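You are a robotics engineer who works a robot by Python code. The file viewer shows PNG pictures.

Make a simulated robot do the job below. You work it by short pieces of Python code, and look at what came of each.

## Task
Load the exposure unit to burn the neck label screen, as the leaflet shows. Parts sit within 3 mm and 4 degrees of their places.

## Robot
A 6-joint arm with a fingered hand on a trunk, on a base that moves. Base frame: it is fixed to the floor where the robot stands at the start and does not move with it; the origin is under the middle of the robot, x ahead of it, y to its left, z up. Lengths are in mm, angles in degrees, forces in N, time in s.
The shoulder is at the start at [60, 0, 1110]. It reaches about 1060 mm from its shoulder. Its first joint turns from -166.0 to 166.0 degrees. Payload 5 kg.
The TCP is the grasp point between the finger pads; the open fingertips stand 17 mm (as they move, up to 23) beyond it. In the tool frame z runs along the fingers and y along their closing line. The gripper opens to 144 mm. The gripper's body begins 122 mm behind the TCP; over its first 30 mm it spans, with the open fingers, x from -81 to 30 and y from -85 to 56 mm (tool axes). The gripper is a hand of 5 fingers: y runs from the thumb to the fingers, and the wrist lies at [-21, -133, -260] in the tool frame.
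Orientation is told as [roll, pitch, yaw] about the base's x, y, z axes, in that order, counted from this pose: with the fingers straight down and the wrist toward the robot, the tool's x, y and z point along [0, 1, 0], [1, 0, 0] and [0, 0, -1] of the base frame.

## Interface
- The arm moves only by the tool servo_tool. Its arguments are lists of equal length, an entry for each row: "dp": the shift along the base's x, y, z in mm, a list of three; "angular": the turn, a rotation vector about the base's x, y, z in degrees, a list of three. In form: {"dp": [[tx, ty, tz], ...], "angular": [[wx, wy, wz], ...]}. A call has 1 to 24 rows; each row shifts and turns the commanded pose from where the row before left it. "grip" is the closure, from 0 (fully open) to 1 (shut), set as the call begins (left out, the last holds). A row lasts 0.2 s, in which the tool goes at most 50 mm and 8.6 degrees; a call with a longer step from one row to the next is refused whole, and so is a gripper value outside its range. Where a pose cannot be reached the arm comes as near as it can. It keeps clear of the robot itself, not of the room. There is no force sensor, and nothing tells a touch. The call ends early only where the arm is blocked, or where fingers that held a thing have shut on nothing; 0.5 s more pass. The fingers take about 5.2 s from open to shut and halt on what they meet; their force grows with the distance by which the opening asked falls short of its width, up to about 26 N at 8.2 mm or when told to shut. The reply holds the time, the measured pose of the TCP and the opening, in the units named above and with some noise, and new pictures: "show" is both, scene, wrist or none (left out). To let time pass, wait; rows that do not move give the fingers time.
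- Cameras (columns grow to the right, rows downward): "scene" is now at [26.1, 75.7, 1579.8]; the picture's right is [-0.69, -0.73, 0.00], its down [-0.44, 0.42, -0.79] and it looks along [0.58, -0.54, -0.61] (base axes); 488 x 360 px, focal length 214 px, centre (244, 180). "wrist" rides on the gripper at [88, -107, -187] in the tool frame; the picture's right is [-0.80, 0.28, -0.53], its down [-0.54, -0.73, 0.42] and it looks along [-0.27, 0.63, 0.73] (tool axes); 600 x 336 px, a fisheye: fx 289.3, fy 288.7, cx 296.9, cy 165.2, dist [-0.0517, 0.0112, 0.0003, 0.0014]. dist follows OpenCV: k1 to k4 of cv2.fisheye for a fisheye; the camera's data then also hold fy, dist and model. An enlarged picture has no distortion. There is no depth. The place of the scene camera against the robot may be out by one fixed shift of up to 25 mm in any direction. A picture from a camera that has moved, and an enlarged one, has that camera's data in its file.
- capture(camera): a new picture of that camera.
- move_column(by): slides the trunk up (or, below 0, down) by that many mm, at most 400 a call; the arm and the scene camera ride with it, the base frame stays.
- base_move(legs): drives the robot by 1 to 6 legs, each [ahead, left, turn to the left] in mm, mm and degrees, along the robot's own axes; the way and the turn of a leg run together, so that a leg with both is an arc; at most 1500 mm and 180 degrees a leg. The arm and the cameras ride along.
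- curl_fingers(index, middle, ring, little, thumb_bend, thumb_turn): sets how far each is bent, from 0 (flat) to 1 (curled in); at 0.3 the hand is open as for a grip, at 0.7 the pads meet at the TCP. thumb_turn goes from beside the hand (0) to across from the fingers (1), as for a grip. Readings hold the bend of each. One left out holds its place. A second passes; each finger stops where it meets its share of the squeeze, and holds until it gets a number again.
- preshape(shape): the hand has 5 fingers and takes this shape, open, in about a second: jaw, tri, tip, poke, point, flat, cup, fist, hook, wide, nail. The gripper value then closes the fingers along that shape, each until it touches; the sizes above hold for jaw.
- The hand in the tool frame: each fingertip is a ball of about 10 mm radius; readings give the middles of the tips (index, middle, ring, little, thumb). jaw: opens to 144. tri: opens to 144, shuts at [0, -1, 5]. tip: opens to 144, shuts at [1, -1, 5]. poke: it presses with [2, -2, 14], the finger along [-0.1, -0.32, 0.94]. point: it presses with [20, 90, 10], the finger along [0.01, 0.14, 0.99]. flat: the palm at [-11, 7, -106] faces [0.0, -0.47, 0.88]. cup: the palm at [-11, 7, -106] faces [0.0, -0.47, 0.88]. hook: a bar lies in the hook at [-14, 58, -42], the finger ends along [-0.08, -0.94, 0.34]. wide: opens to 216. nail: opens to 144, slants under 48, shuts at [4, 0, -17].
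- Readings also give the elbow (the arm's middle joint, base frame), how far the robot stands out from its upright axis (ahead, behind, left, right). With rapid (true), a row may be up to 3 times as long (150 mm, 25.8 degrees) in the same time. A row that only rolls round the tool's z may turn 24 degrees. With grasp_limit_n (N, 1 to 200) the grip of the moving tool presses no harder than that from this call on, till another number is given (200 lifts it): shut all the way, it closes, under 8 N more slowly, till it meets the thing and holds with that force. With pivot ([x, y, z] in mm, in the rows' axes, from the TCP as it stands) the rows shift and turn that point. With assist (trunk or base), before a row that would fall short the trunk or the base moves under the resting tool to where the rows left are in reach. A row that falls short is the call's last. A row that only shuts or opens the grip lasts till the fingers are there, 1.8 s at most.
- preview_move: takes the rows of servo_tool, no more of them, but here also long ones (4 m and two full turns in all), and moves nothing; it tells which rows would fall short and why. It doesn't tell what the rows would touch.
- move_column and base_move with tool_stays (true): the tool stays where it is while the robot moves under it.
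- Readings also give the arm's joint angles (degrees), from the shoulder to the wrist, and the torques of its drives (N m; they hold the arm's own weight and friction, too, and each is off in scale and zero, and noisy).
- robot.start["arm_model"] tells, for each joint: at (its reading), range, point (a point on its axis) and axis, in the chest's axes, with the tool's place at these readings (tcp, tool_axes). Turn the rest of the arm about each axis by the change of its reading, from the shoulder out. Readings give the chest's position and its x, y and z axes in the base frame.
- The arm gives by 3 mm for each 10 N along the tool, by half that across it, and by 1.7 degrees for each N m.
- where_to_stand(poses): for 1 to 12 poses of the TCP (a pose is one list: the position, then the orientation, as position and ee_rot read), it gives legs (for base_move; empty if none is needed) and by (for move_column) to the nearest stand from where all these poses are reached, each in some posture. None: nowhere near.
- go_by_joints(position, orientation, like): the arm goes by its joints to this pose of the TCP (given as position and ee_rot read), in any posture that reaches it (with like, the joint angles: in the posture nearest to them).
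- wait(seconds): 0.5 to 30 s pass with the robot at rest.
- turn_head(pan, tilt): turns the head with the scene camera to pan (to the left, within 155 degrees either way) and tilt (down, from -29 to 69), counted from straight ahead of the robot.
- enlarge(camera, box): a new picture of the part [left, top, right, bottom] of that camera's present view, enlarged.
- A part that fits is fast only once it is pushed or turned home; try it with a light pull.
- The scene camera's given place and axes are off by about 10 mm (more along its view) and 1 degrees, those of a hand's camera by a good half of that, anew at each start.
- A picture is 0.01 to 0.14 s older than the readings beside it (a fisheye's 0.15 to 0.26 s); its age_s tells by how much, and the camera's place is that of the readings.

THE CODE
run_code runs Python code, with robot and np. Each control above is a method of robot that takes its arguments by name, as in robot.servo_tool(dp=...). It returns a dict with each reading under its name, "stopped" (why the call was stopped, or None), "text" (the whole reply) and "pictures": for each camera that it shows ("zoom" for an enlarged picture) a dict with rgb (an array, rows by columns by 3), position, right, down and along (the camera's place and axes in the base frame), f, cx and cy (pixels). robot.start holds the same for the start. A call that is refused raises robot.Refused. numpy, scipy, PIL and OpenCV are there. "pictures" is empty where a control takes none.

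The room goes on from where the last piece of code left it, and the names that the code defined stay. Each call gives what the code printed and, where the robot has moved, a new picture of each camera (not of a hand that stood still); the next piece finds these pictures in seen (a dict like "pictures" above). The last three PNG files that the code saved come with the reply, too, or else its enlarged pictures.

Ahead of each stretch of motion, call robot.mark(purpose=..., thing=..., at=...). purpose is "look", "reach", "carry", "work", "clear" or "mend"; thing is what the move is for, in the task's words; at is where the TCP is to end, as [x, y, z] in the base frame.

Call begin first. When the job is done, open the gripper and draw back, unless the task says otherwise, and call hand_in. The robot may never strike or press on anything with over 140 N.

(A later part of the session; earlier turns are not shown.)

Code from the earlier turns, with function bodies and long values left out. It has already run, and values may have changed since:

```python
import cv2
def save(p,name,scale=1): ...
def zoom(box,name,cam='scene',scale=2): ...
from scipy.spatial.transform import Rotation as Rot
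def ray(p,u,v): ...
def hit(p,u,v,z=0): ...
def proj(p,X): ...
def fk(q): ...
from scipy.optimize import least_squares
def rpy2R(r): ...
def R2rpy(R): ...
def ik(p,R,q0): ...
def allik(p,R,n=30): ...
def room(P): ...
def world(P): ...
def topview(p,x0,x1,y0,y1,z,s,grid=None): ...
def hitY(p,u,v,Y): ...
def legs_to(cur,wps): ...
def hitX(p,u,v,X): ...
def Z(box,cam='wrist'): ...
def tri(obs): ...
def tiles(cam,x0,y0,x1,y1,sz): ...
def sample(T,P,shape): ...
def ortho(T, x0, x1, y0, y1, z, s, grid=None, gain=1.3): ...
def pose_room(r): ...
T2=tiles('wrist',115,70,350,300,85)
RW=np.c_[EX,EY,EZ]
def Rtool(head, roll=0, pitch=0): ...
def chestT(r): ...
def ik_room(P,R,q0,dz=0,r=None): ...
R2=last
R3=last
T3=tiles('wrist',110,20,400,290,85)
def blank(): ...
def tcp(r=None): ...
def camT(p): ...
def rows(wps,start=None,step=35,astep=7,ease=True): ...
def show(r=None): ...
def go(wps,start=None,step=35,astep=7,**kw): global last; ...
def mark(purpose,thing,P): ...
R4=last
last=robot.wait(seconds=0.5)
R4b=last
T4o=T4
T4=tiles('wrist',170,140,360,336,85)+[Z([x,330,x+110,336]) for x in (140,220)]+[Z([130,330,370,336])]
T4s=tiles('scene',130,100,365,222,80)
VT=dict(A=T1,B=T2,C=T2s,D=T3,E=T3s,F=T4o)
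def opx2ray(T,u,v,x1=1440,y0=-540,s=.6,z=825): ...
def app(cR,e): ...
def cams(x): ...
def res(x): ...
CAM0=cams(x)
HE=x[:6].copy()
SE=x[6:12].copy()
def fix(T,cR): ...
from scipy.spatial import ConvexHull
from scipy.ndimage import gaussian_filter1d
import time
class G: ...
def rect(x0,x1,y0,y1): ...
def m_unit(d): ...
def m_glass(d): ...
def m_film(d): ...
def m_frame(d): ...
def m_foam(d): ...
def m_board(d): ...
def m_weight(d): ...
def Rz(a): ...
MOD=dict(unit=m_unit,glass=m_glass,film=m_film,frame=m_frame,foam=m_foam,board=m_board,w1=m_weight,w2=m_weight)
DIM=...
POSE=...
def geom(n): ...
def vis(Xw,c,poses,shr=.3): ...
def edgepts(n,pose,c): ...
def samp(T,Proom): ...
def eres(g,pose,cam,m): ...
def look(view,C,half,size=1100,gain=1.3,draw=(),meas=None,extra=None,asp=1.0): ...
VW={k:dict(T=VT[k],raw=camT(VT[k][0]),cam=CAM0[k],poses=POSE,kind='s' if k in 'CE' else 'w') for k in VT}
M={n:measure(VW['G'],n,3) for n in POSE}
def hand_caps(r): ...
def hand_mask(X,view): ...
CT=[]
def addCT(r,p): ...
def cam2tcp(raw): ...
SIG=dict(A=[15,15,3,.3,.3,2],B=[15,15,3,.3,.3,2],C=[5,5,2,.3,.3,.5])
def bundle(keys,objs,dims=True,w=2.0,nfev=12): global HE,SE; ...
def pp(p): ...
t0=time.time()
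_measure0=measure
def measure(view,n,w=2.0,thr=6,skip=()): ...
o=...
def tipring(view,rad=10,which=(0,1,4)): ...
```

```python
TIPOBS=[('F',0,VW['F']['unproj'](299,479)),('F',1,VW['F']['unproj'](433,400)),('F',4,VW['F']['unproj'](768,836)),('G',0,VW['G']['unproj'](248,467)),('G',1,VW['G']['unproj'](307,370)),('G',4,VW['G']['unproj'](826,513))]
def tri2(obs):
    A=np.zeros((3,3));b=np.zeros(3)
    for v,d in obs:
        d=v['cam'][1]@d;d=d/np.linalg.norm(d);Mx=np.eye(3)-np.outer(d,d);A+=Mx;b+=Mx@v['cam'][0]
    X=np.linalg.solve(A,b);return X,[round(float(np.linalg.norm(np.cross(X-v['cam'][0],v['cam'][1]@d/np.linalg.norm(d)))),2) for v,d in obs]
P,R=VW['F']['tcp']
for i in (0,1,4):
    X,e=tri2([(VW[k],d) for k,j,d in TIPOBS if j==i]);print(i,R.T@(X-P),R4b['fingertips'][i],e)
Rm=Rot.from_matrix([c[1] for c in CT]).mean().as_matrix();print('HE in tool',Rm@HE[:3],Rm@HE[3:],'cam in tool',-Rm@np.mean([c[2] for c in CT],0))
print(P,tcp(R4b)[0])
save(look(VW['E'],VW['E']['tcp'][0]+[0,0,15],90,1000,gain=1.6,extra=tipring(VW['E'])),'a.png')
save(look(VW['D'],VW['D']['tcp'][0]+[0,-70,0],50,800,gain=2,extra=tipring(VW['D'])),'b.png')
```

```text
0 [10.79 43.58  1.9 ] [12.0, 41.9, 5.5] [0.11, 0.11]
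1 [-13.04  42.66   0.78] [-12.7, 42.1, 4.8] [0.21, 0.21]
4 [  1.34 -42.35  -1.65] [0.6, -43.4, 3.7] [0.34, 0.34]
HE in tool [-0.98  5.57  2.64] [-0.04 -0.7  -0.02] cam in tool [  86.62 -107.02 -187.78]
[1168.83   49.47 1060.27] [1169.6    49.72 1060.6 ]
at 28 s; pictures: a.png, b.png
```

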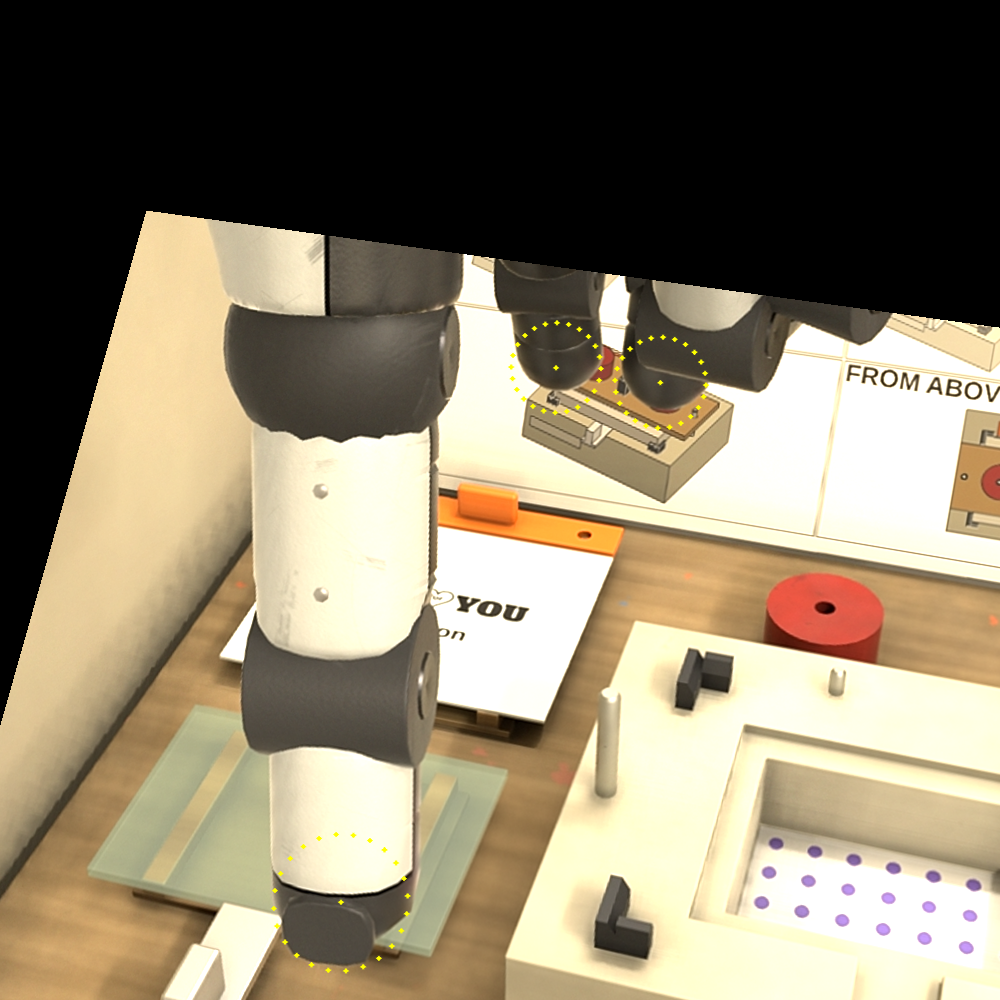

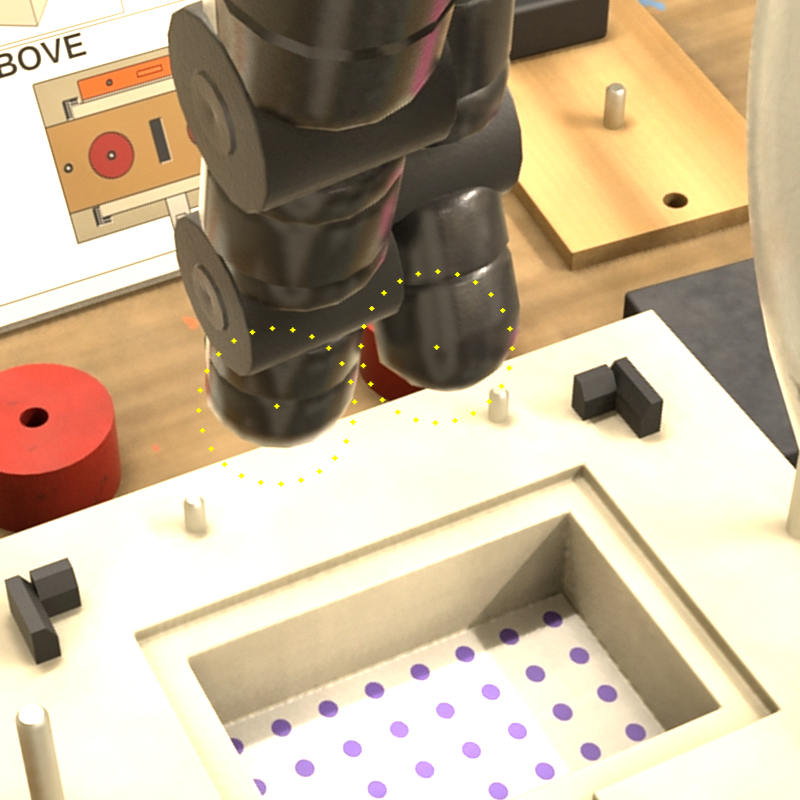

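```python
def bundle(keys,objs,dims=True,w=2.0,nfev=12):
    global HE,SE
    Ms={k:{n:measure(VW[k],n,w,skip=VW[k].get('skip',{}).get(n,())) for n in objs if n in VW[k].get('use',objs)} for k in keys}
    dk=[(n,k) for n in objs if n!='w2' for k in DIM[n]] if dims else []
    d0=np.array([DIM[n][k] for n,k in dk],float);cam0={k:VW[k]['cam'] for k in keys};p0={n:POSE[n] for n in objs}
    nk,no=len(keys),len(objs);cache={}
    def unpack(x):
        C={k:app(cam0[k],x[12+6*j:18+6*j]) for j,k in enumerate(keys)};o=12+6*nk
        Pz={n:(p0[n][0]+x[o+4*j:o+4*j+3],Rz(x[o+4*j+3]*(n[0]!='w'))@p0[n][1]) for j,n in enumerate(objs)}
        for (n,k),v in zip(dk,d0+x[o+4*no:]): DIM[n][k]=float(v)
        return C,Pz
    def gg(n):
        key=(n,tuple(DIM[n].values()))
        if key not in cache: cache[key]=geom(n)
        return cache[key]
    def dev(k,C,x):
        c,R=app(VW[k]['raw'],x[:6] if VW[k]['kind']=='w' else x[6:12]);return np.r_[C[k][0]-c,Rot.from_matrix(C[k][1]@R.T).as_rotvec(degrees=True)]
    def tipres(C,x):
        out=[]
        for k,i,d in TIPOBS:
            if k in C:
                P,R=truetcp(C[VW[k].get('pair',k)],x[:6]);d=C[k][1]@d/np.linalg.norm(d);out.append(np.cross(P+R@np.array(VW[k]['read']['fingertips'][i])-C[k][0],d)/.8)
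        return np.concatenate(out) if out else []
    def f(x):
        C,Pz=unpack(x);e=np.concatenate([eres(gg(n),Pz[n],C[k],m)*m[2] for k in keys for n,m in Ms[k].items()])
        e=np.sign(e)*np.sqrt(np.log1p(e*e))*.7
        pr=[dev(k,C,x)/SIG.get(k,[.3,.3,.3,.05,.05,.05]) for k in keys]
        return np.r_[e,np.concatenate(pr),tipres(C,x),x[:6]/[6,6,6,.6,.6,.6],x[6:12]/[20,20,20,1,1,1],x[12+6*nk:12+6*nk+4*no]/50,x[12+6*nk+4*no:]/3]
    x=np.r_[HE,SE,np.zeros(6*nk+4*no+len(dk))]
    s=least_squares(f,x,max_nfev=nfev,x_scale='jac');x=s.x;C,Pz=unpack(x)
    HE,SE=x[:6].copy(),x[6:12].copy();POSE.update(Pz)
    for k in keys: VW[k]['cam']=C[k];VW[k]['M']=Ms[k]
    for k in keys: VW[k]['tcp']=truetcp(C[VW[k].get('pair',k)])
    cov=np.linalg.pinv(s.jac.T@s.jac)
    return dict(cost=s.cost,sd=np.sqrt(np.diag(cov))[:12],dev={k:dev(k,C,x) for k in keys})
def truetcp(cam,he=None):
    he=HE if he is None else he
    R=cam[1]@Rot.from_rotvec(he[3:],degrees=True).as_matrix().T;return cam2tcp((cam[0]-R@he[:3],R))
CTm=(np.mean([c[2] for c in CT],0),Rot.from_matrix([c[1] for c in CT]).mean().as_matrix())
def cam2tcp(raw): return raw[0]+raw[1]@CTm[0],raw[1]@CTm[1].T
VW['C']['pair']='B';VW['E']['pair']='D';VW['G']['pair']='F'
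o=bundle(list('ABCDEFG'),list(POSE),w=1,nfev=12);print(o,HE,SE)
for n in POSE: print(n,pp(POSE[n]))
def grasp(n,local,Rl,tip=(0,-.3,4.7),pose=None):
    t,R=pose or POSE[n];Rt=R@Rl;return t+R@np.array(local,float)-Rt@np.array(tip),Rt
Pg,Rg=grasp('glass',(0,100.2,13.3),Rtool(0,0,-3.5));print(Pg)
mark('reach','glass',Pg)
go([((1262,70,965),Rg),(Pg+[0,0,28],Rg,25)],start=VW['F']['tcp'],grip=0.74)
def snap(name,wbox=(150,100,400,336),sbox=(130,100,365,222),wait=True,low=True):
    global last
    if wait: last=robot.wait(seconds=0.5)
    Tw=tiles('wrist',*wbox,95)+([Z([x,330,x+130,336]) for x in (140,235,330)] if low else []);Ts=tiles('scene',*sbox,80);addCT(last,Tw[0])
    for k,T,kind in ((name+'w',Tw,'w'),(name+'s',Ts,'s')):
        raw=camT(T[0]);VW[k]=dict(T=T,raw=raw,cam=app(raw,HE if kind=='w' else SE),poses=POSE,kind=kind,caps=hand_caps(last),mask=hand_mask,read=last,pair=name+'w',tcp=cam2tcp(camT(Tw[0])))
    return VW[name+'w'],VW[name+'s']
def localize(v,objs,ws=(3,1.5,1),sig=(2,2,2,.4,.4,.4)):
    c0=app(v['raw'],HE if v['kind']=='w' else SE);gs={n:geom(n) for n in objs};x=np.zeros(6);v['cam']=c0
    for w in ws:
        M={n:measure(v,n,w,skip=v.get('skip',{}).get(n,())) for n in objs}
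        def f(x):
            C=app(c0,x);e=np.concatenate([eres(gs[n],v['poses'][n],C,m)*m[2] for n,m in M.items()])/w
            return np.r_[np.sign(e)*np.sqrt(np.log1p(e*e))*.7*w,x/sig]
        x=least_squares(f,x).x;v['cam']=app(c0,x)
    v['M']=M;e=np.concatenate([eres(gs[n],v['poses'][n],v['cam'],m) for n,m in M.items()])
    print(' loc',v['kind'],x,len(e),'med %.2f'%np.median(np.abs(e)))
def loc2(vw,vs,objs):
    localize(vw,objs);vw['tcp']=vs['tcp']=truetcp(vw['cam']);localize(vs,objs)
    P,R=vw['tcp'];print(' true tcp',P,'head %.2f'%np.degrees(np.arctan2(R[1,1],R[0,1])),'ztilt',np.degrees(R[:2,2]),'minus read',P-tcp(vw['read'])[0])
vw,vs=snap('g1');loc2(vw,vs,list(POSE))
save(look(vw,(1260,40,875),110,1100,gain=1.6,draw=['unit','glass'],meas=vw['M'],extra=tipring(vw)),'a.png')
save(look(vs,(1270,50,900),90,900,gain=1.3,draw=['glass'],extra=tipring(vs)),'b.png')
```

```text
{'cost': np.float64(220.97968421674543), 'sd': array([0.53, 0.73, 0.75, 0.15, 0.12, 0.2 , 1.73, 0.63, 1.19, 0.05, 0.18, 0.2 ]), 'dev': {'A': array([ 1.59,  0.32, -0.78,  0.15, -0.01, -0.  ]), 'B': array([-7.48,  9.79, -1.82,  0.1 , -0.  ,  1.43]), 'C': array([-0.26, -0.24, -0.64,  0.01,  0.01, -0.01]), 'D': array([-0.13, -0.14,  0.  , -0.  , -0.04, -0.05]), 'E': array([ 0.01, -0.  ,  0.  ,  0.  , -0.  , -0.  ]), 'F': array([ 0.15,  0.12,  0.08, -0.05, -0.03,  0.05]), 'G': array([-0.01, -0.  ,  0.02,  0.  ,  0.  ,  0.  ])}} [-1.61 -0.39  8.39 -0.18  0.54 -0.41] [ -3.56 -16.65 -14.15  -0.63   0.53   0.04]
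unit [1046.02  -19.74  920.92] yaw 0.41 tilt(zaxis) [0. 0.]
glass [1279.68  -23.1   868.02] yaw 0.33 tilt(zaxis) [0. 0.]
film [1281.34 -241.04  866.71] yaw 0.42 tilt(zaxis) [0. 0.]
frame [806.75  17.89 852.47] yaw -0.53 tilt(zaxis) [0. 0.]
foam [ 828.16 -124.98  852.07] yaw -4.79 tilt(zaxis) [0. 0.]
board [ 834.58 -336.57  860.23] yaw 86.19 tilt(zaxis) [0. 0.]
w1 [1102.6  -202.9   851.45] yaw 9.03 tilt(zaxis) [0. 0.]
w2 [ 960.67 -197.02  851.4 ] yaw 10.90 tilt(zaxis) [0. 0.]
[1279.11   77.1   886.03]
t 30.5 stop None P [1281.28   78.42  916.2 ] head 0.30 ztilt [ 3.4  -0.18] w 36.5 tips [[10.9, 28.0, 5.4], [-13.0, 29.3, 6.2], [1.0, -30.0, 3.8]] q [-31.8, 1.2, 0.0, 107.6, 24.4, 64.7, -95.6] tq [-0.75, -16.45, 0.64, -15.01, 1.57, 0.17, -0.16]
 loc w [-0.23  1.1  -2.24  0.29  0.15  0.14] 97 med 0.11
 loc s [-0.3   0.09 -0.05  0.    0.02 -0.01] 560 med 0.11
 true tcp [1277.03   78.63  916.36] head 0.28 ztilt [ 3.64 -0.1 ] minus read [-4.24  0.21  0.46]
at 31 s; pictures: scene, wrist, a.png, b.png
```

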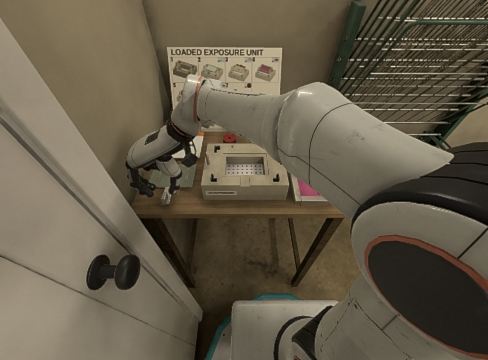

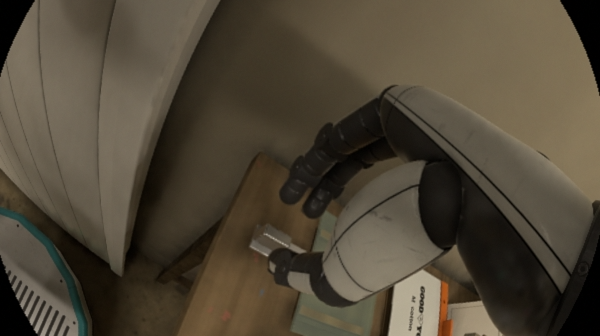

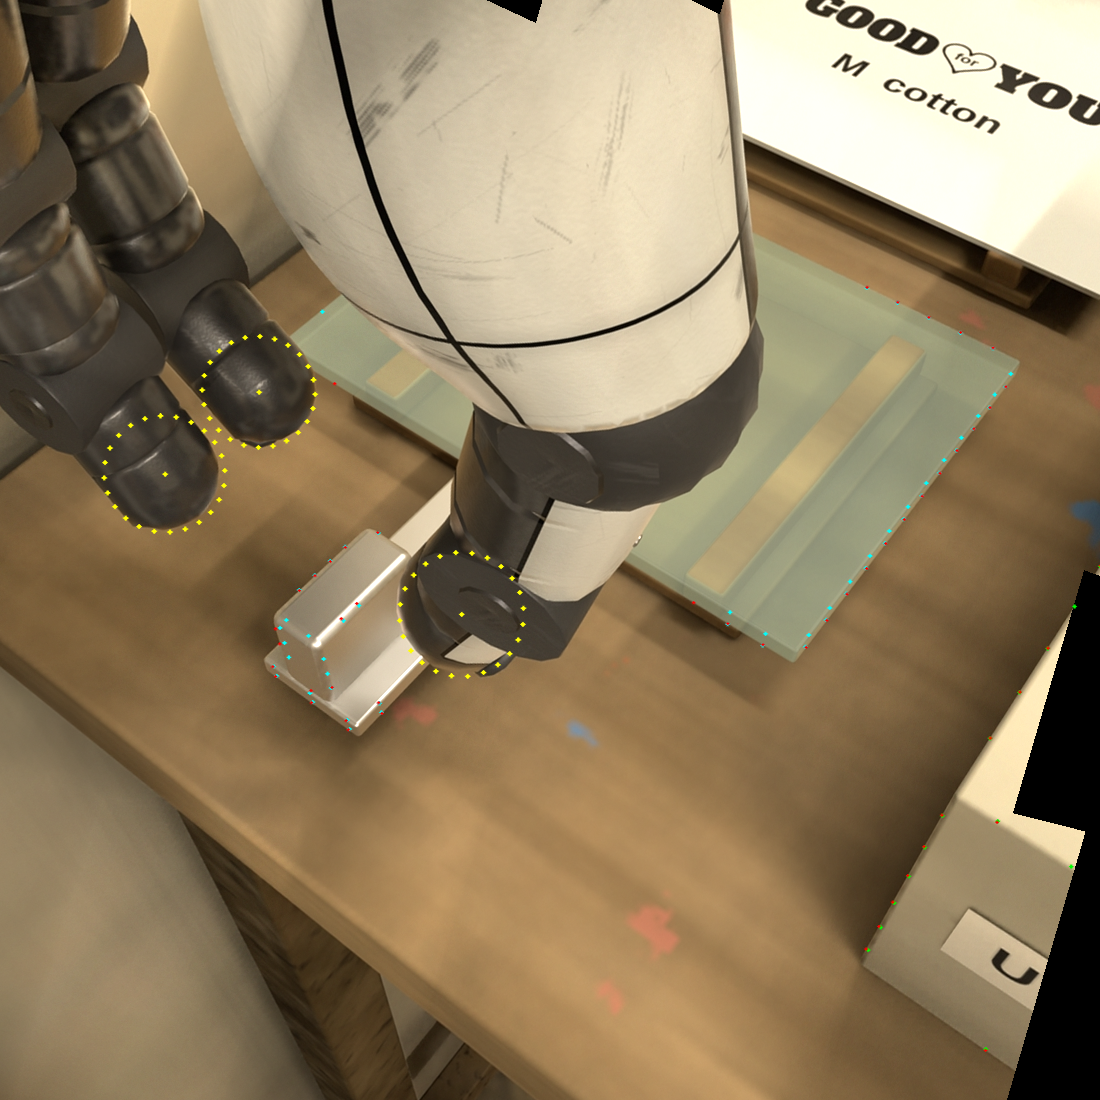

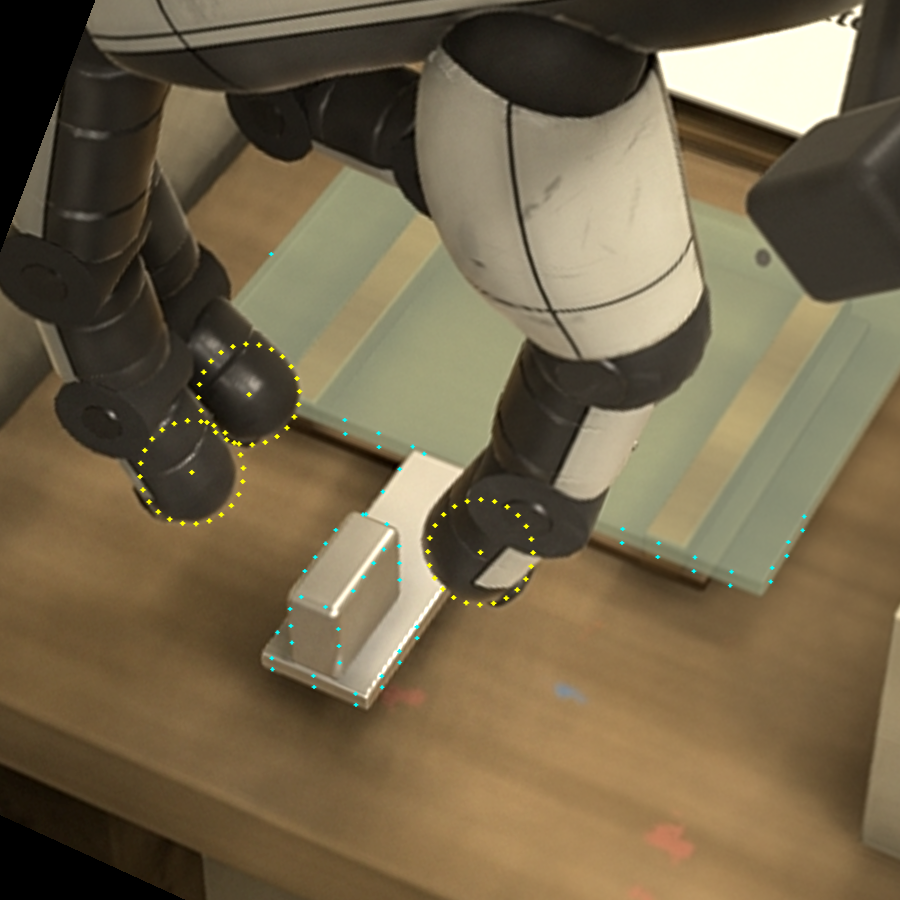

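```python
TIPOBS+=[('g1w',0,vw['unproj'](162,473)),('g1w',1,vw['unproj'](260,388)),('g1w',4,vw['unproj'](462,606)),('g1s',0,vs['unproj'](186,474)),('g1s',1,vs['unproj'](251,394)),('g1s',4,vs['unproj'](478,545))]
print(np.array([c[2] for c in CT]),np.array([Rot.from_matrix(c[1]@CTm[1].T).as_rotvec(degrees=True) for c in CT]))
KEYS=list('ABCDEFG')+['g1w','g1s']
for _ in range(2): o=bundle(KEYS,list(POSE),w=1,nfev=12)
print(o,HE,SE)
for n in POSE: print(n,pp(POSE[n]))
print(DIM['unit']['W'],DIM['glass'])
for k in ('D','F','g1w'): print(k,VW[k]['tcp'][0],tcp(VW[k]['read'])[0],cam2tcp(VW[k]['raw'])[0])
blank()
```

```text
[[ -1.14  50.14 227.85]
 [ -0.33  48.99 227.22]
 [ -0.38  47.99 227.82]
 [ -0.36  47.94 227.86]
 [  0.67  46.12 228.9 ]] [[-0.03 -0.03  0.07]
 [ 0.07 -0.08 -0.  ]
 [ 0.01  0.04 -0.04]
 [-0.06  0.07 -0.02]
 [ 0.11 -0.08  0.01]]
{'cost': np.float64(257.34740395811923), 'sd': array([0.34, 0.46, 0.57, 0.09, 0.08, 0.12, 1.04, 0.51, 0.91, 0.04, 0.11, 0.12]), 'dev': {'A': array([-0.35,  1.24,  0.2 ,  0.18,  0.  ,  0.  ]), 'B': array([-7.37, 10.01, -0.85,  0.13,  0.01,  1.41]), 'C': array([-0.73, -0.23,  1.  ,  0.02,  0.05, -0.02]), 'D': array([-0.1 ,  0.02,  0.07,  0.02, -0.04, -0.06]), 'E': array([-0.01,  0.  , -0.01, -0.  , -0.  , -0.  ]), 'F': array([ 0.36,  0.03, -0.2 , -0.06, -0.02,  0.06]), 'G': array([-0.02, -0.02,  0.02,  0.  , -0.  , -0.  ]), 'g1w': array([-0.27, -0.06,  0.13,  0.01, -0.01, -0.01]), 'g1s': array([ 0.04,  0.03, -0.03,  0.  ,  0.01,  0.  ])}} [-2.16 -0.44  7.46 -0.23  0.62 -0.29] [ -4.09 -15.61 -15.97  -0.62   0.63   0.16]
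unit [1045.2   -19.76  919.75] yaw 0.25 tilt(zaxis) [0. 0.]
glass [1279.75  -23.74  866.72] yaw 0.20 tilt(zaxis) [0. 0.]
film [1280.8  -242.54  865.44] yaw 0.26 tilt(zaxis) [0. 0.]
frame [805.03  18.62 850.93] yaw -0.70 tilt(zaxis) [0. 0.]
foam [ 826.16 -124.83  850.64] yaw -4.95 tilt(zaxis) [0. 0.]
board [ 832.03 -337.26  858.91] yaw 86.03 tilt(zaxis) [0. 0.]
w1 [1101.51 -203.79  850.07] yaw 9.03 tilt(zaxis) [0. 0.]
w2 [ 959.02 -197.49  850.  ] yaw 10.90 tilt(zaxis) [0. 0.]
124.45581435244972 {'a': 69.67175980929932, 'b': 49.707727774457915, 't': 4.300884826210706, 's': 12.190680049511263, 'L': 114.45844567141836, 'st': 0.6720068693477281, 'hw': 5.370170930830944, 'h0': 88.09428351286552, 'h1': 113.00729832467661, 'hh': 20.75281070224844}
D [1131.79  191.89 1183.42] [1131.7   192.11 1183.8 ] [1131.88  191.73 1183.43]
F [1169.35   49.42 1060.2 ] [1169.6    49.72 1060.6 ] [1168.83   49.47 1060.27]
g1w [1278.06   78.2   914.99] [1281.28   78.42  915.9 ] [1278.31   78.26  914.85]
at 31 s; pictures: a.png
```

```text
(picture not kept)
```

```python
def now():
    return cam2tcp(camT(robot.capture(camera='wrist')['pictures']['wrist']))
def pt(T,label=''):
    P,R=T;print(label,P,'head %.2f'%np.degrees(np.arctan2(R[1,1],R[0,1])),'ztilt',np.degrees(R[:2,2]))
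Pg,Rg=grasp('glass',(0,100.55,13.3),Rtool(0,0,-3.5),tip=(-.5,0,4.5));pt((Pg,Rg),'goal')
go([(Pg,Rg,15)],start=now());pt(now(),'now')
```

```text
goal [1279.12   77.31  884.51] head 0.20 ztilt [3.5  0.01]
t 32.0 stop None P [1279.89   76.38  884.4 ] head 0.30 ztilt [ 3.3  -0.08] w 36.5 tips [[10.9, 28.0, 5.4], [-13.0, 29.3, 6.2], [1.0, -30.0, 3.8]] q [-31.8, 2.8, 0.0, 110.2, 27.6, 61.1, -98.1] tq [-0.78, -16.16, 0.73, -14.28, 1.62, 0.14, -0.16]
now [1280.27   75.97  884.37] head 0.27 ztilt [ 3.32 -0.14]
at 32 s; pictures: scene, wrist
```

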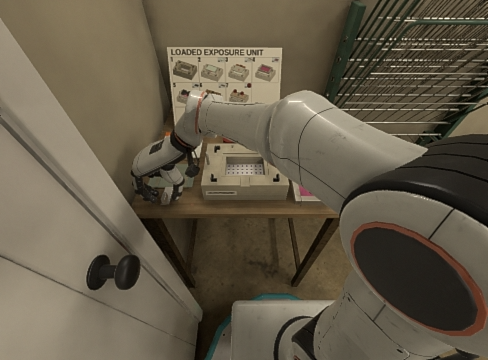

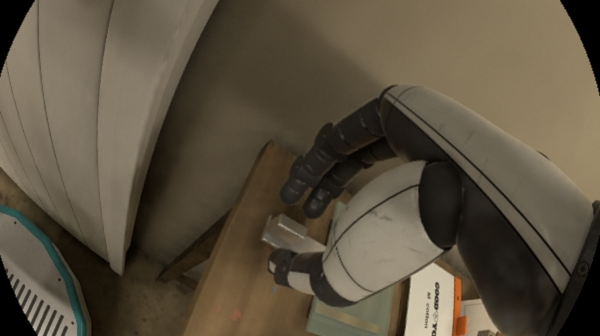

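```python
vw,vs=snap('g2',wbox=(200,120,480,336),wait=False);loc2(vw,vs,list(POSE))
P,R=vw['tcp'];t,Ro=POSE['glass']
for i in (0,1,4): print(i,(P+R@np.array(last['fingertips'][i])-t)@Ro)
save(np.hstack([look(vw,(1279,70,878),55,750,gain=2,draw=['glass'],extra=tipring(vw)),look(vs,(1279,70,878),55,750,gain=1.3,draw=['glass'],extra=tipring(vs))]),'a.png')
```

```text
loc w [ 0.87 -0.24 -4.41  0.11  0.06 -0.12] 68 med 0.07
 loc s [-0.15  0.2   0.04  0.01  0.01 -0.01] 474 med 0.10
 true tcp [1278.15   76.58  888.32] head 0.39 ztilt [ 3.4  -0.23] minus read [-1.73  0.2   3.92]
0 [ 26.99 111.29  17.82]
1 [28.41 87.39 17.2 ]
4 [-30.97 101.21  16.02]
at 32 s; pictures: a.png
```

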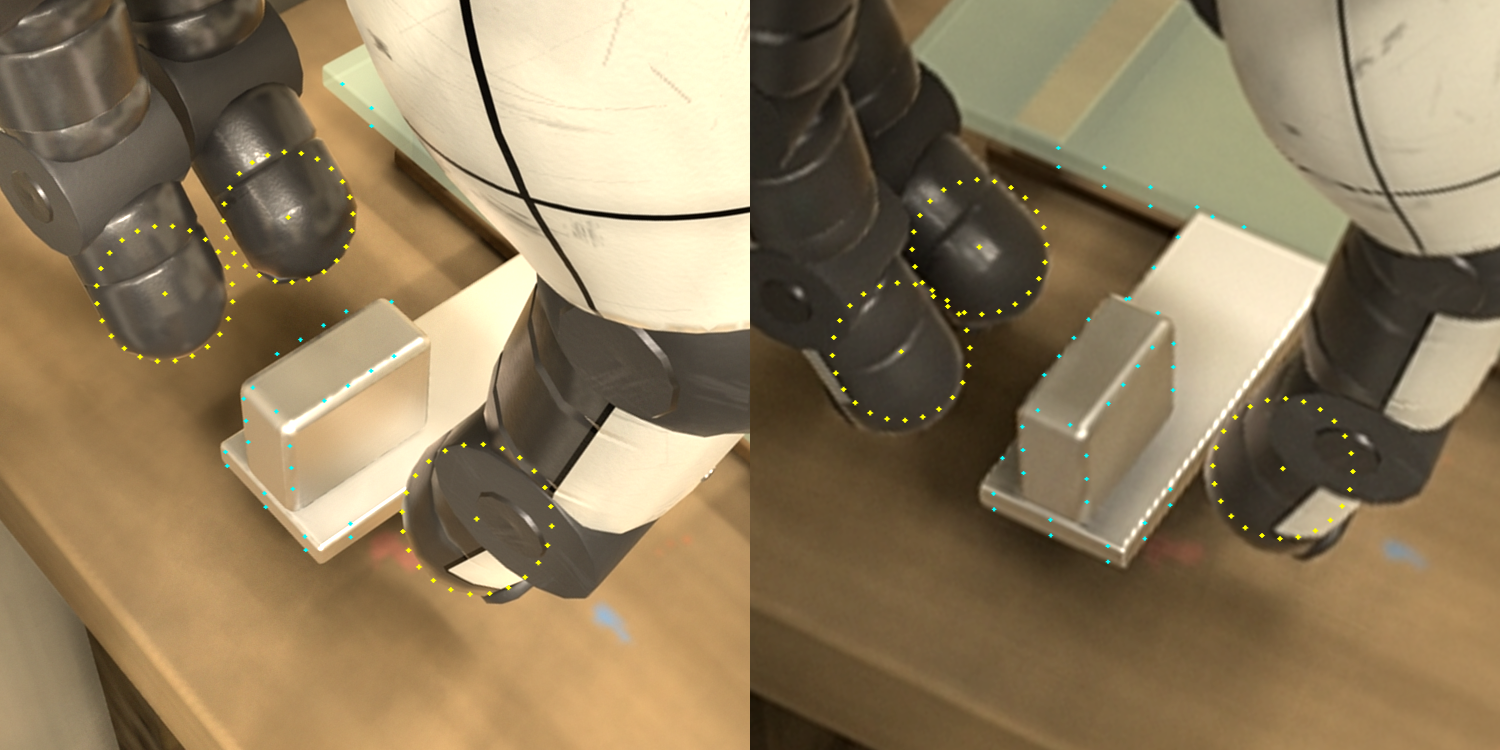

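```python
def nudge(d,rv=(0,0,0),n=1,pad=0,**kw):
    global last
    last=robot.servo_tool(dp=[(RW@np.array(d,float)/n).tolist()]*n+[[0,0,0]]*pad,angular=[(RW@np.array(rv,float)/n).tolist()]*n+[[0,0,0]]*pad,**kw);show();pt(now(),'now')
nudge((-0.8,1.2,0),pad=6,grip=1.0)
def fitobj(views,n,p0,ws=(4,2,1.2,1),sig=(5,5,5,5,5,5),piv=(0,0,0),skip=()):
    g=geom(n);x=np.zeros(6);piv=np.array(piv,float)
    def ps(x):
        R=Rot.from_rotvec(x[3:],degrees=True).as_matrix()@p0[1];return p0[0]+p0[1]@piv+x[:3]-R@piv,R
    for w in ws:
        for v in views: v['poses']=dict(v['poses']);v['poses'][n]=ps(x)
        M=[measure(v,n,w,skip=skip) for v in views]
        def f(x):
            e=np.concatenate([eres(g,ps(x),v['cam'],m)*m[2] for v,m in zip(views,M)])/w
            return np.r_[np.sign(e)*np.sqrt(np.log1p(e*e))*.7*w,x/sig]
        s=least_squares(f,x);x=s.x
    for v,m in zip(views,M): v['poses'][n]=ps(x);v.setdefault('M',{})[n]=m
    print(' fit',n,pp(ps(x)),'sd',np.sqrt(np.diag(np.linalg.inv(s.jac.T@s.jac))),[(len(m[0]),round(float(np.median(np.abs(eres(g,ps(x),v['cam'],m)))),2)) for v,m in zip(views,M) if len(m[0])])
    return ps(x)
def others(*ex): return [n for n in POSE if n not in ex]
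POSE0=POSE;POSE=dict(POSE0)
vw,vs=snap('g3',wbox=(200,120,480,336));loc2(vw,vs,others('glass'))
pg=fitobj([vw,vs],'glass',POSE['glass'],piv=(0,100,13));print(pp(POSE['glass']))
P,R=vw['tcp'];t,Ro=pg
for i in (0,1,4): print(i,(P+R@np.array(last['fingertips'][i])-t)@Ro)
show()
save(np.hstack([look(vw,(1270,50,878),90,750,gain=2,draw=['glass'],extra=tipring(vw)),look(vs,(1270,50,878),90,750,gain=1.3,draw=['glass'],extra=tipring(vs))]),'a.png')
```

```text
t 33.8 stop None P [1278.05   77.31  883.8 ] head 0.50 ztilt [3.3  0.13] w 8.8 tips [[12.2, 10.8, 5.2], [-11.2, 12.3, 5.4], [-0.1, -14.8, 3.0]] q [-31.7, 2.7, 0.0, 110.5, 27.8, 61.0, -98.3] tq [-0.31, -16.92, 0.36, -15.78, 1.64, 0.31, -0.15]
now [1278.7    78.    882.82] head 0.44 ztilt [ 3.32 -0.11]
 loc w [-0.44  0.91 -0.92 -0.05  0.03  0.03] 31 med 0.02
 loc s [ 0.01  0.1  -0.02  0.   -0.   -0.01] 424 med 0.09
 true tcp [1277.33   77.87  882.83] head 0.35 ztilt [ 3.34 -0.1 ] minus read [-0.85  0.61 -1.07]
 fit glass [1279.1   -23.47  866.08] yaw 1.46 tilt(zaxis) [0.31 0.25] sd [0.45 0.33 0.78 0.23 0.48 0.21] [(27, 0.02), (13, 0.7)]
[1279.75  -23.74  866.72] yaw 0.20 tilt(zaxis) [0. 0.]
0 [ 12.78 113.36  12.75]
1 [13.13 89.85 12.55]
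4 [-13.85 101.48  13.24]
t 34.3 stop None P [1278.18   77.26  883.9 ] head 0.40 ztilt [3.3  0.12] w 8.3 tips [[12.3, 11.5, 5.2], [-11.2, 12.3, 5.4], [-0.1, -14.8, 3.0]] q [-31.7, 2.7, 0.0, 110.5, 27.9, 61.0, -98.3] tq [-0.87, -17.11, 0.21, -15.31, 1.56, 0.2, -0.14]
at 34 s; pictures: scene, wrist, a.png
```

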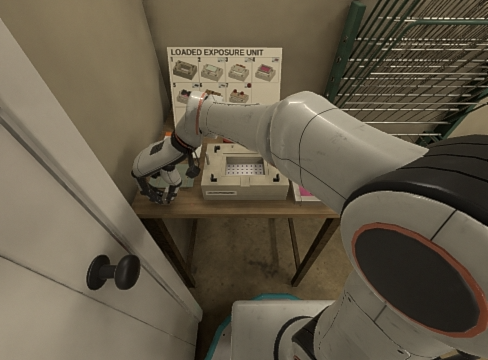

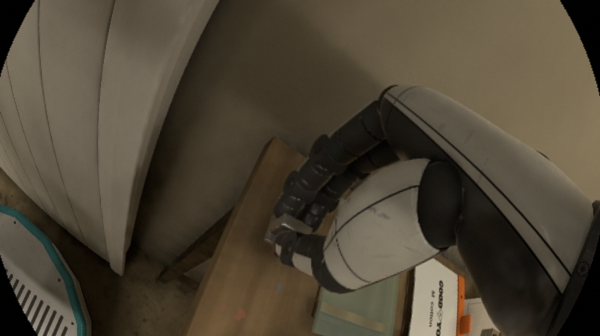

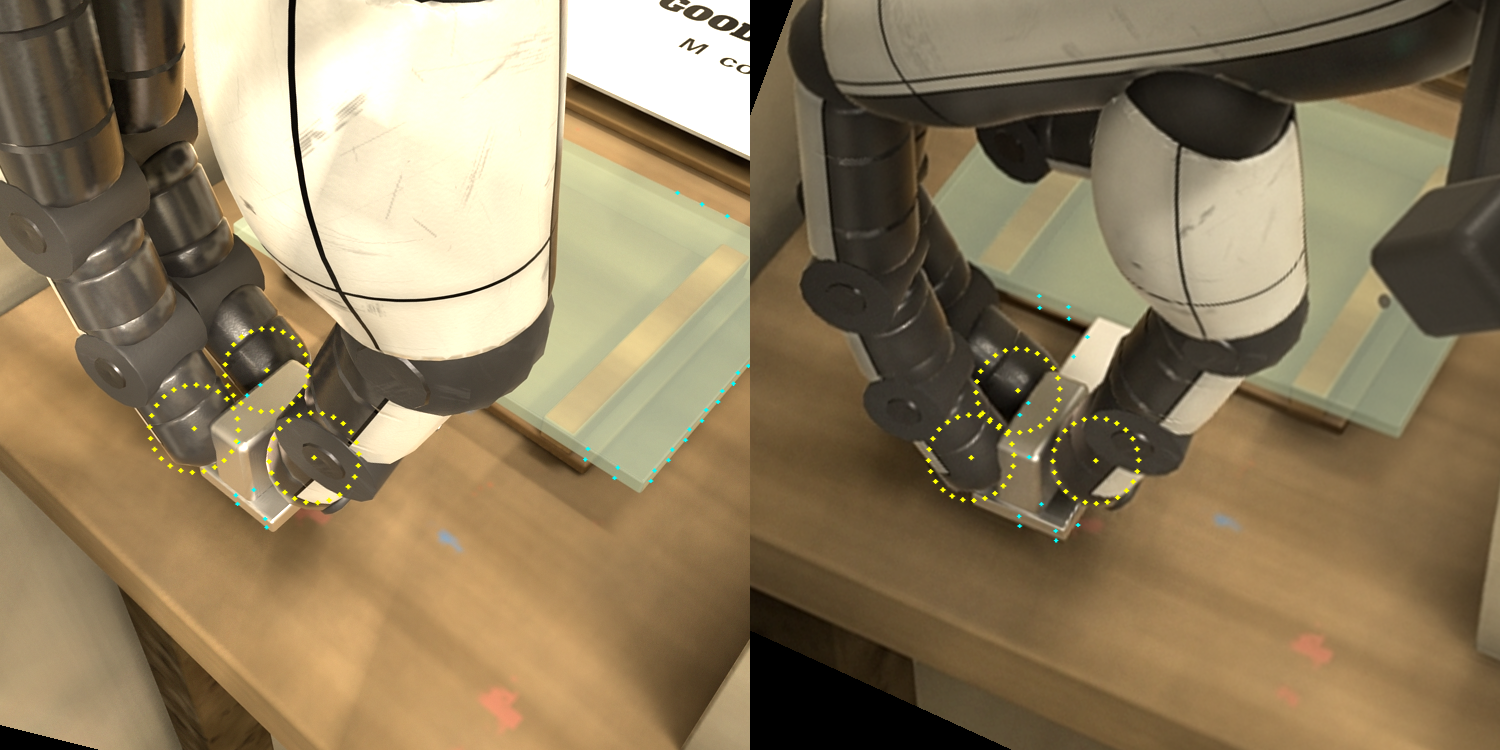

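```python
def hand_caps(r):
    tips=np.array(r['fingertips']);C=[]
    for i,mcp in enumerate([(12,38,-100),(-14,42,-96),(-38,38,-100),(-62,32,-108)]):
        tp=tips[i]
        if tp[2]>-45: mid=np.array([(tp[0]+mcp[0])/2,.55*tp[1]+35,-42]);C+=[(tp,mid,11.5),(mid,np.array(mcp),14)]
        else: mid=np.array([tp[0],15,-48]);C+=[(tp,mid,13),(mid,np.array(mcp),15)]
    th=tips[4];b=np.array([3,-42,-140.]);m=np.array([0,.55*th[1]-33,-70])
    C+=[(th,m,13),(m,b,22),(np.array([-20,20,-120.]),np.array([-20,-70,-180.]),36),(np.array([-20,-70,-180.]),np.array([-21,-133,-260.]),42)]
    return C
def inhand(pose,T): return T[1].T@(pose[0]-T[0]),T[1].T@pose[1]
def held(H,T): return T[0]+T[1]@H[0],T[1]@H[1]
def tcp_for(H,pose):
    R=pose[1]@H[1].T;return pose[0]-R@H[0],R
H=inhand(pg,vw['tcp'])
mark('carry','glass',(1045,81,937))
P,R=now()
go([(P+[0,0,10],R,5),(P+[0,0,60],R,17)],start=(P,R))
vw,vs=snap('g4',wbox=(200,120,480,336));loc2(vw,vs,others('glass'))
pg=fitobj([vw,vs],'glass',held(H,vw['tcp']),ws=(8,5,3,2,1.2),piv=(0,100,13));show()
save(np.hstack([look(vw,pg[0]+[-10,40,0],110,750,gain=2,draw=['glass','unit']),look(vs,pg[0]+[0,40,0],110,750,gain=1.3,draw=['glass','unit'])]),'a.png')
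```

```text
t 35.8 stop None P [1277.5    77.07  944.5 ] head 0.30 ztilt [3.1  0.32] w 8.5 tips [[12.3, 11.5, 5.2], [-11.2, 12.3, 5.4], [-0.1, -14.8, 3.0]] q [-31.5, 0.7, 0.0, 104.0, 21.3, 69.1, -93.9] tq [-0.95, -16.91, 0.79, -16.99, 1.77, -0.05, -0.35]
 loc w [-1.05  0.23  0.03  0.04  0.07 -0.02] 115 med 0.07
 loc s [-0.07  0.17  0.05  0.01  0.   -0.  ] 641 med 0.09
 true tcp [1277.13   76.57  943.73] head 0.33 ztilt [3.29 0.3 ] minus read [-0.41 -0.4  -0.67]
 fit glass [1278.71  -24.37  926.63] yaw 1.19 tilt(zaxis) [-1.39 -0.21] sd [0.31 0.34 0.54 0.14 0.3  0.13] [(34, 0.07), (27, 0.4)]
t 36.3 stop None P [1277.54   76.98  944.4 ] head 0.20 ztilt [3.1  0.41] w 8.5 tips [[12.3, 11.5, 5.2], [-11.2, 12.3, 5.4], [-0.1, -14.8, 3.0]] q [-31.5, 0.8, 0.0, 104.0, 21.3, 69.1, -93.9] tq [-1.16, -16.46, 0.61, -16.81, 1.72, -0.04, -0.14]
at 36 s; pictures: scene, wrist, a.png
```

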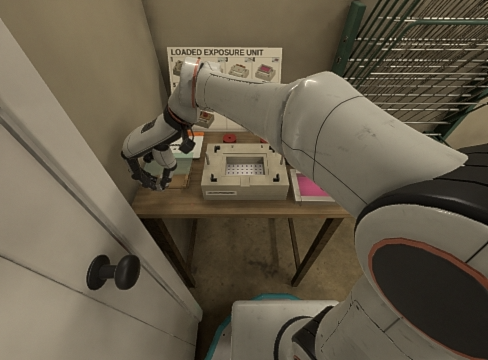

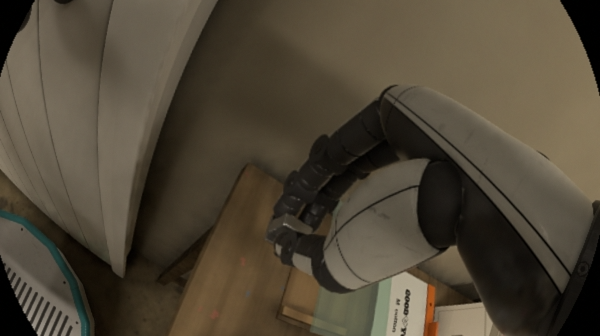

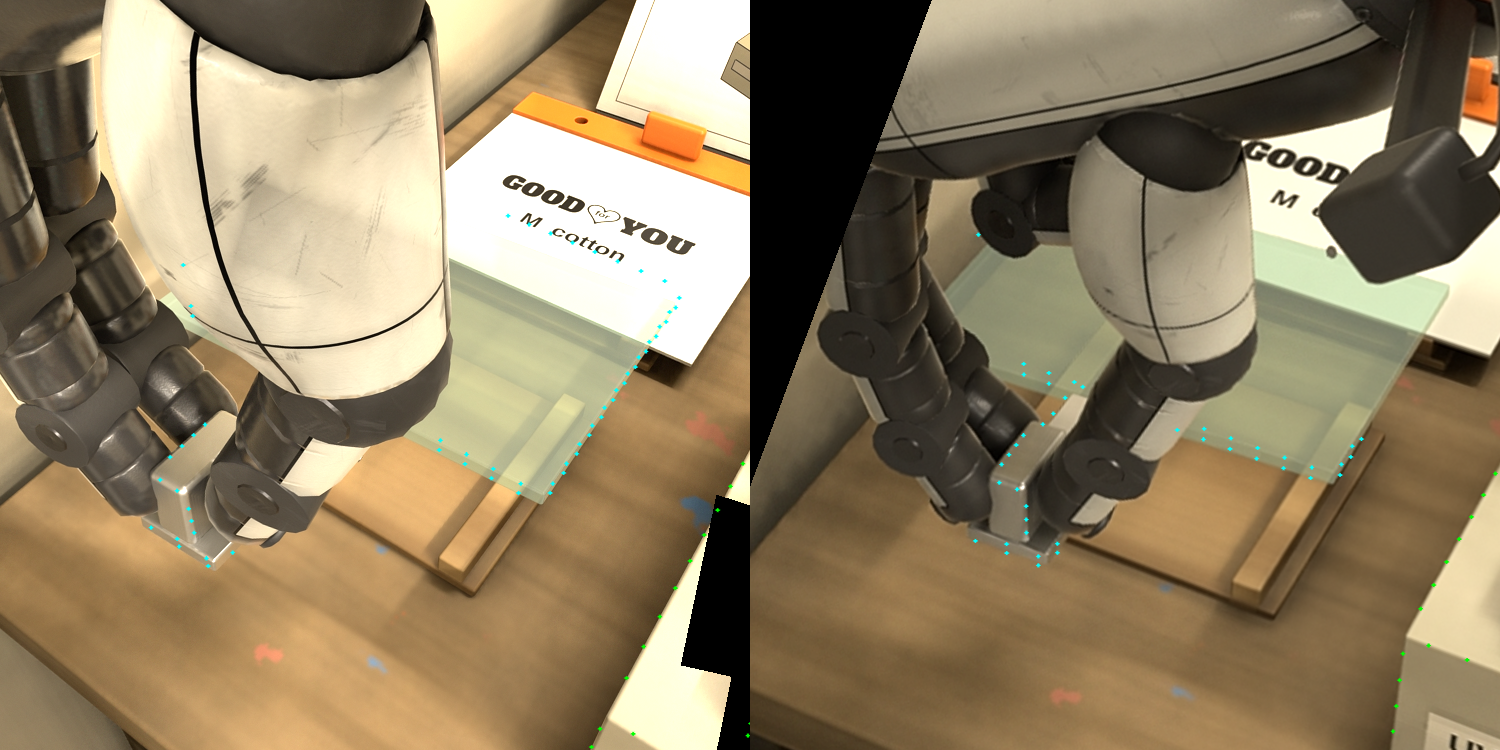

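```python
def hand_mask(X,view):
    P,R=view['tcp'];c=view['cam'][0];ok=np.ones(len(X),bool);d=X-c;L=np.linalg.norm(d,axis=1);d=d/L[:,None]
    caps=list(view['caps'])+([(np.array([93,-118,-200.]),np.array([60,-122,-215.]),18)] if view['kind']=='s' else [])
    for a,b,rad in caps:
        for u in np.linspace(0,1,8):
            S=P+R@(a+u*(b-a))-c;s=np.clip(d@S,0,L);ok&=np.linalg.norm(S-s[:,None]*d,axis=1)>rad
    return ok
vw['mask']=vs['mask']=hand_mask
pg=fitobj([vw,vs],'glass',pg,ws=(3,2,1.2),piv=(0,100,13))
H=inhand(pg,vw['tcp'])
def U(x,y,z,yaw=0): t,R=POSE['unit'];return t+R@np.array([x,y,z],float),R@Rz(yaw)
Pp,Rp=tcp_for(H,U(0,0,-0.7));pt((Pp,Rp),'place')
P,R=now()
go([((1272,78,985),Rp,25),((1245,79,1008),Rp,40),((1075,81,1008),Rp,40),((1052,81,997),Rp,30),(Pp+[0,0,38],Rp,28),(Pp+[0,0,15],Rp,12)],start=(P,R))
vw,vs=snap('g5',wbox=(200,120,480,336));
for v in (vw,vs): v['poses']=dict(POSE,glass=held(H,v['tcp']))
loc2(vw,vs,others('glass'))
pg=fitobj([vw,vs],'glass',held(H,vw['tcp']),ws=(3,2,1.2,1),piv=(0,100,13));show()
def rel(p,ref=None):
    t,R=ref or POSE['unit'];return (p[0]-t)@R,R.T@p[1]
print('rel',pp(rel(pg)))
save(look(vw,pg[0]+[-10,30,0],120,1100,gain=1.2,draw=['glass','unit'],meas=vw['M']),'a.png');save(look(vs,pg[0]+[0,30,0],130,1200,gain=1.1,draw=['glass','unit'],meas=vs['M'],asp=.7),'b.png')
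```

```text
fit glass [1278.69  -24.24  926.78] yaw 1.21 tilt(zaxis) [-1.48 -0.2 ] sd [0.31 0.33 0.54 0.13 0.3  0.13] [(34, 0.05), (31, 0.28)]
place [1045.76   81.12  935.68] head -0.62 ztilt [1.81 0.07]
t 39.2 stop None P [1046.34   81.43  949.8 ] head -0.50 ztilt [ 1.9  -0.02] w 8.1 tips [[12.3, 11.5, 5.2], [-12.3, 11.7, 4.8], [-0.1, -14.8, 3.0]] q [-1.5, -11.8, 0.0, 115.5, 12.1, 93.2, -124.8] tq [-0.2, -11.64, 0.55, -14.9, 1.92, 0.93, -0.17]
 loc w [-0.31 -0.15  0.49  0.09 -0.16  0.12] 222 med 0.05
 loc s [ 0.26 -0.05  0.05 -0.01 -0.02 -0.01] 631 med 0.09
 true tcp [1046.29   83.02  950.21] head -0.60 ztilt [ 1.99 -0.03] minus read [-0.05  1.59  0.31]
 fit glass [1043.06  -17.55  933.04] yaw -0.61 tilt(zaxis) [ 3.96 -0.23] sd [0.16 0.21 0.33 0.44 0.68 0.13] [(27, 0.1), (24, 0.25)]
t 39.7 stop None P [1046.34   81.43  949.9 ] head -0.50 ztilt [ 1.9  -0.02] w 8.1 tips [[12.3, 11.5, 5.2], [-12.3, 11.7, 4.8], [-0.1, -14.8, 3.0]] q [-1.5, -11.9, 0.0, 115.5, 12.1, 93.2, -124.8] tq [-1.5, -10.65, -0.05, -14.87, 1.94, 1.06, -0.15]
rel [-2.13  2.22 13.29] yaw -0.87 tilt(zaxis) [ 3.95 -0.25]
at 40 s; pictures: scene, wrist, a.png, b.png
```

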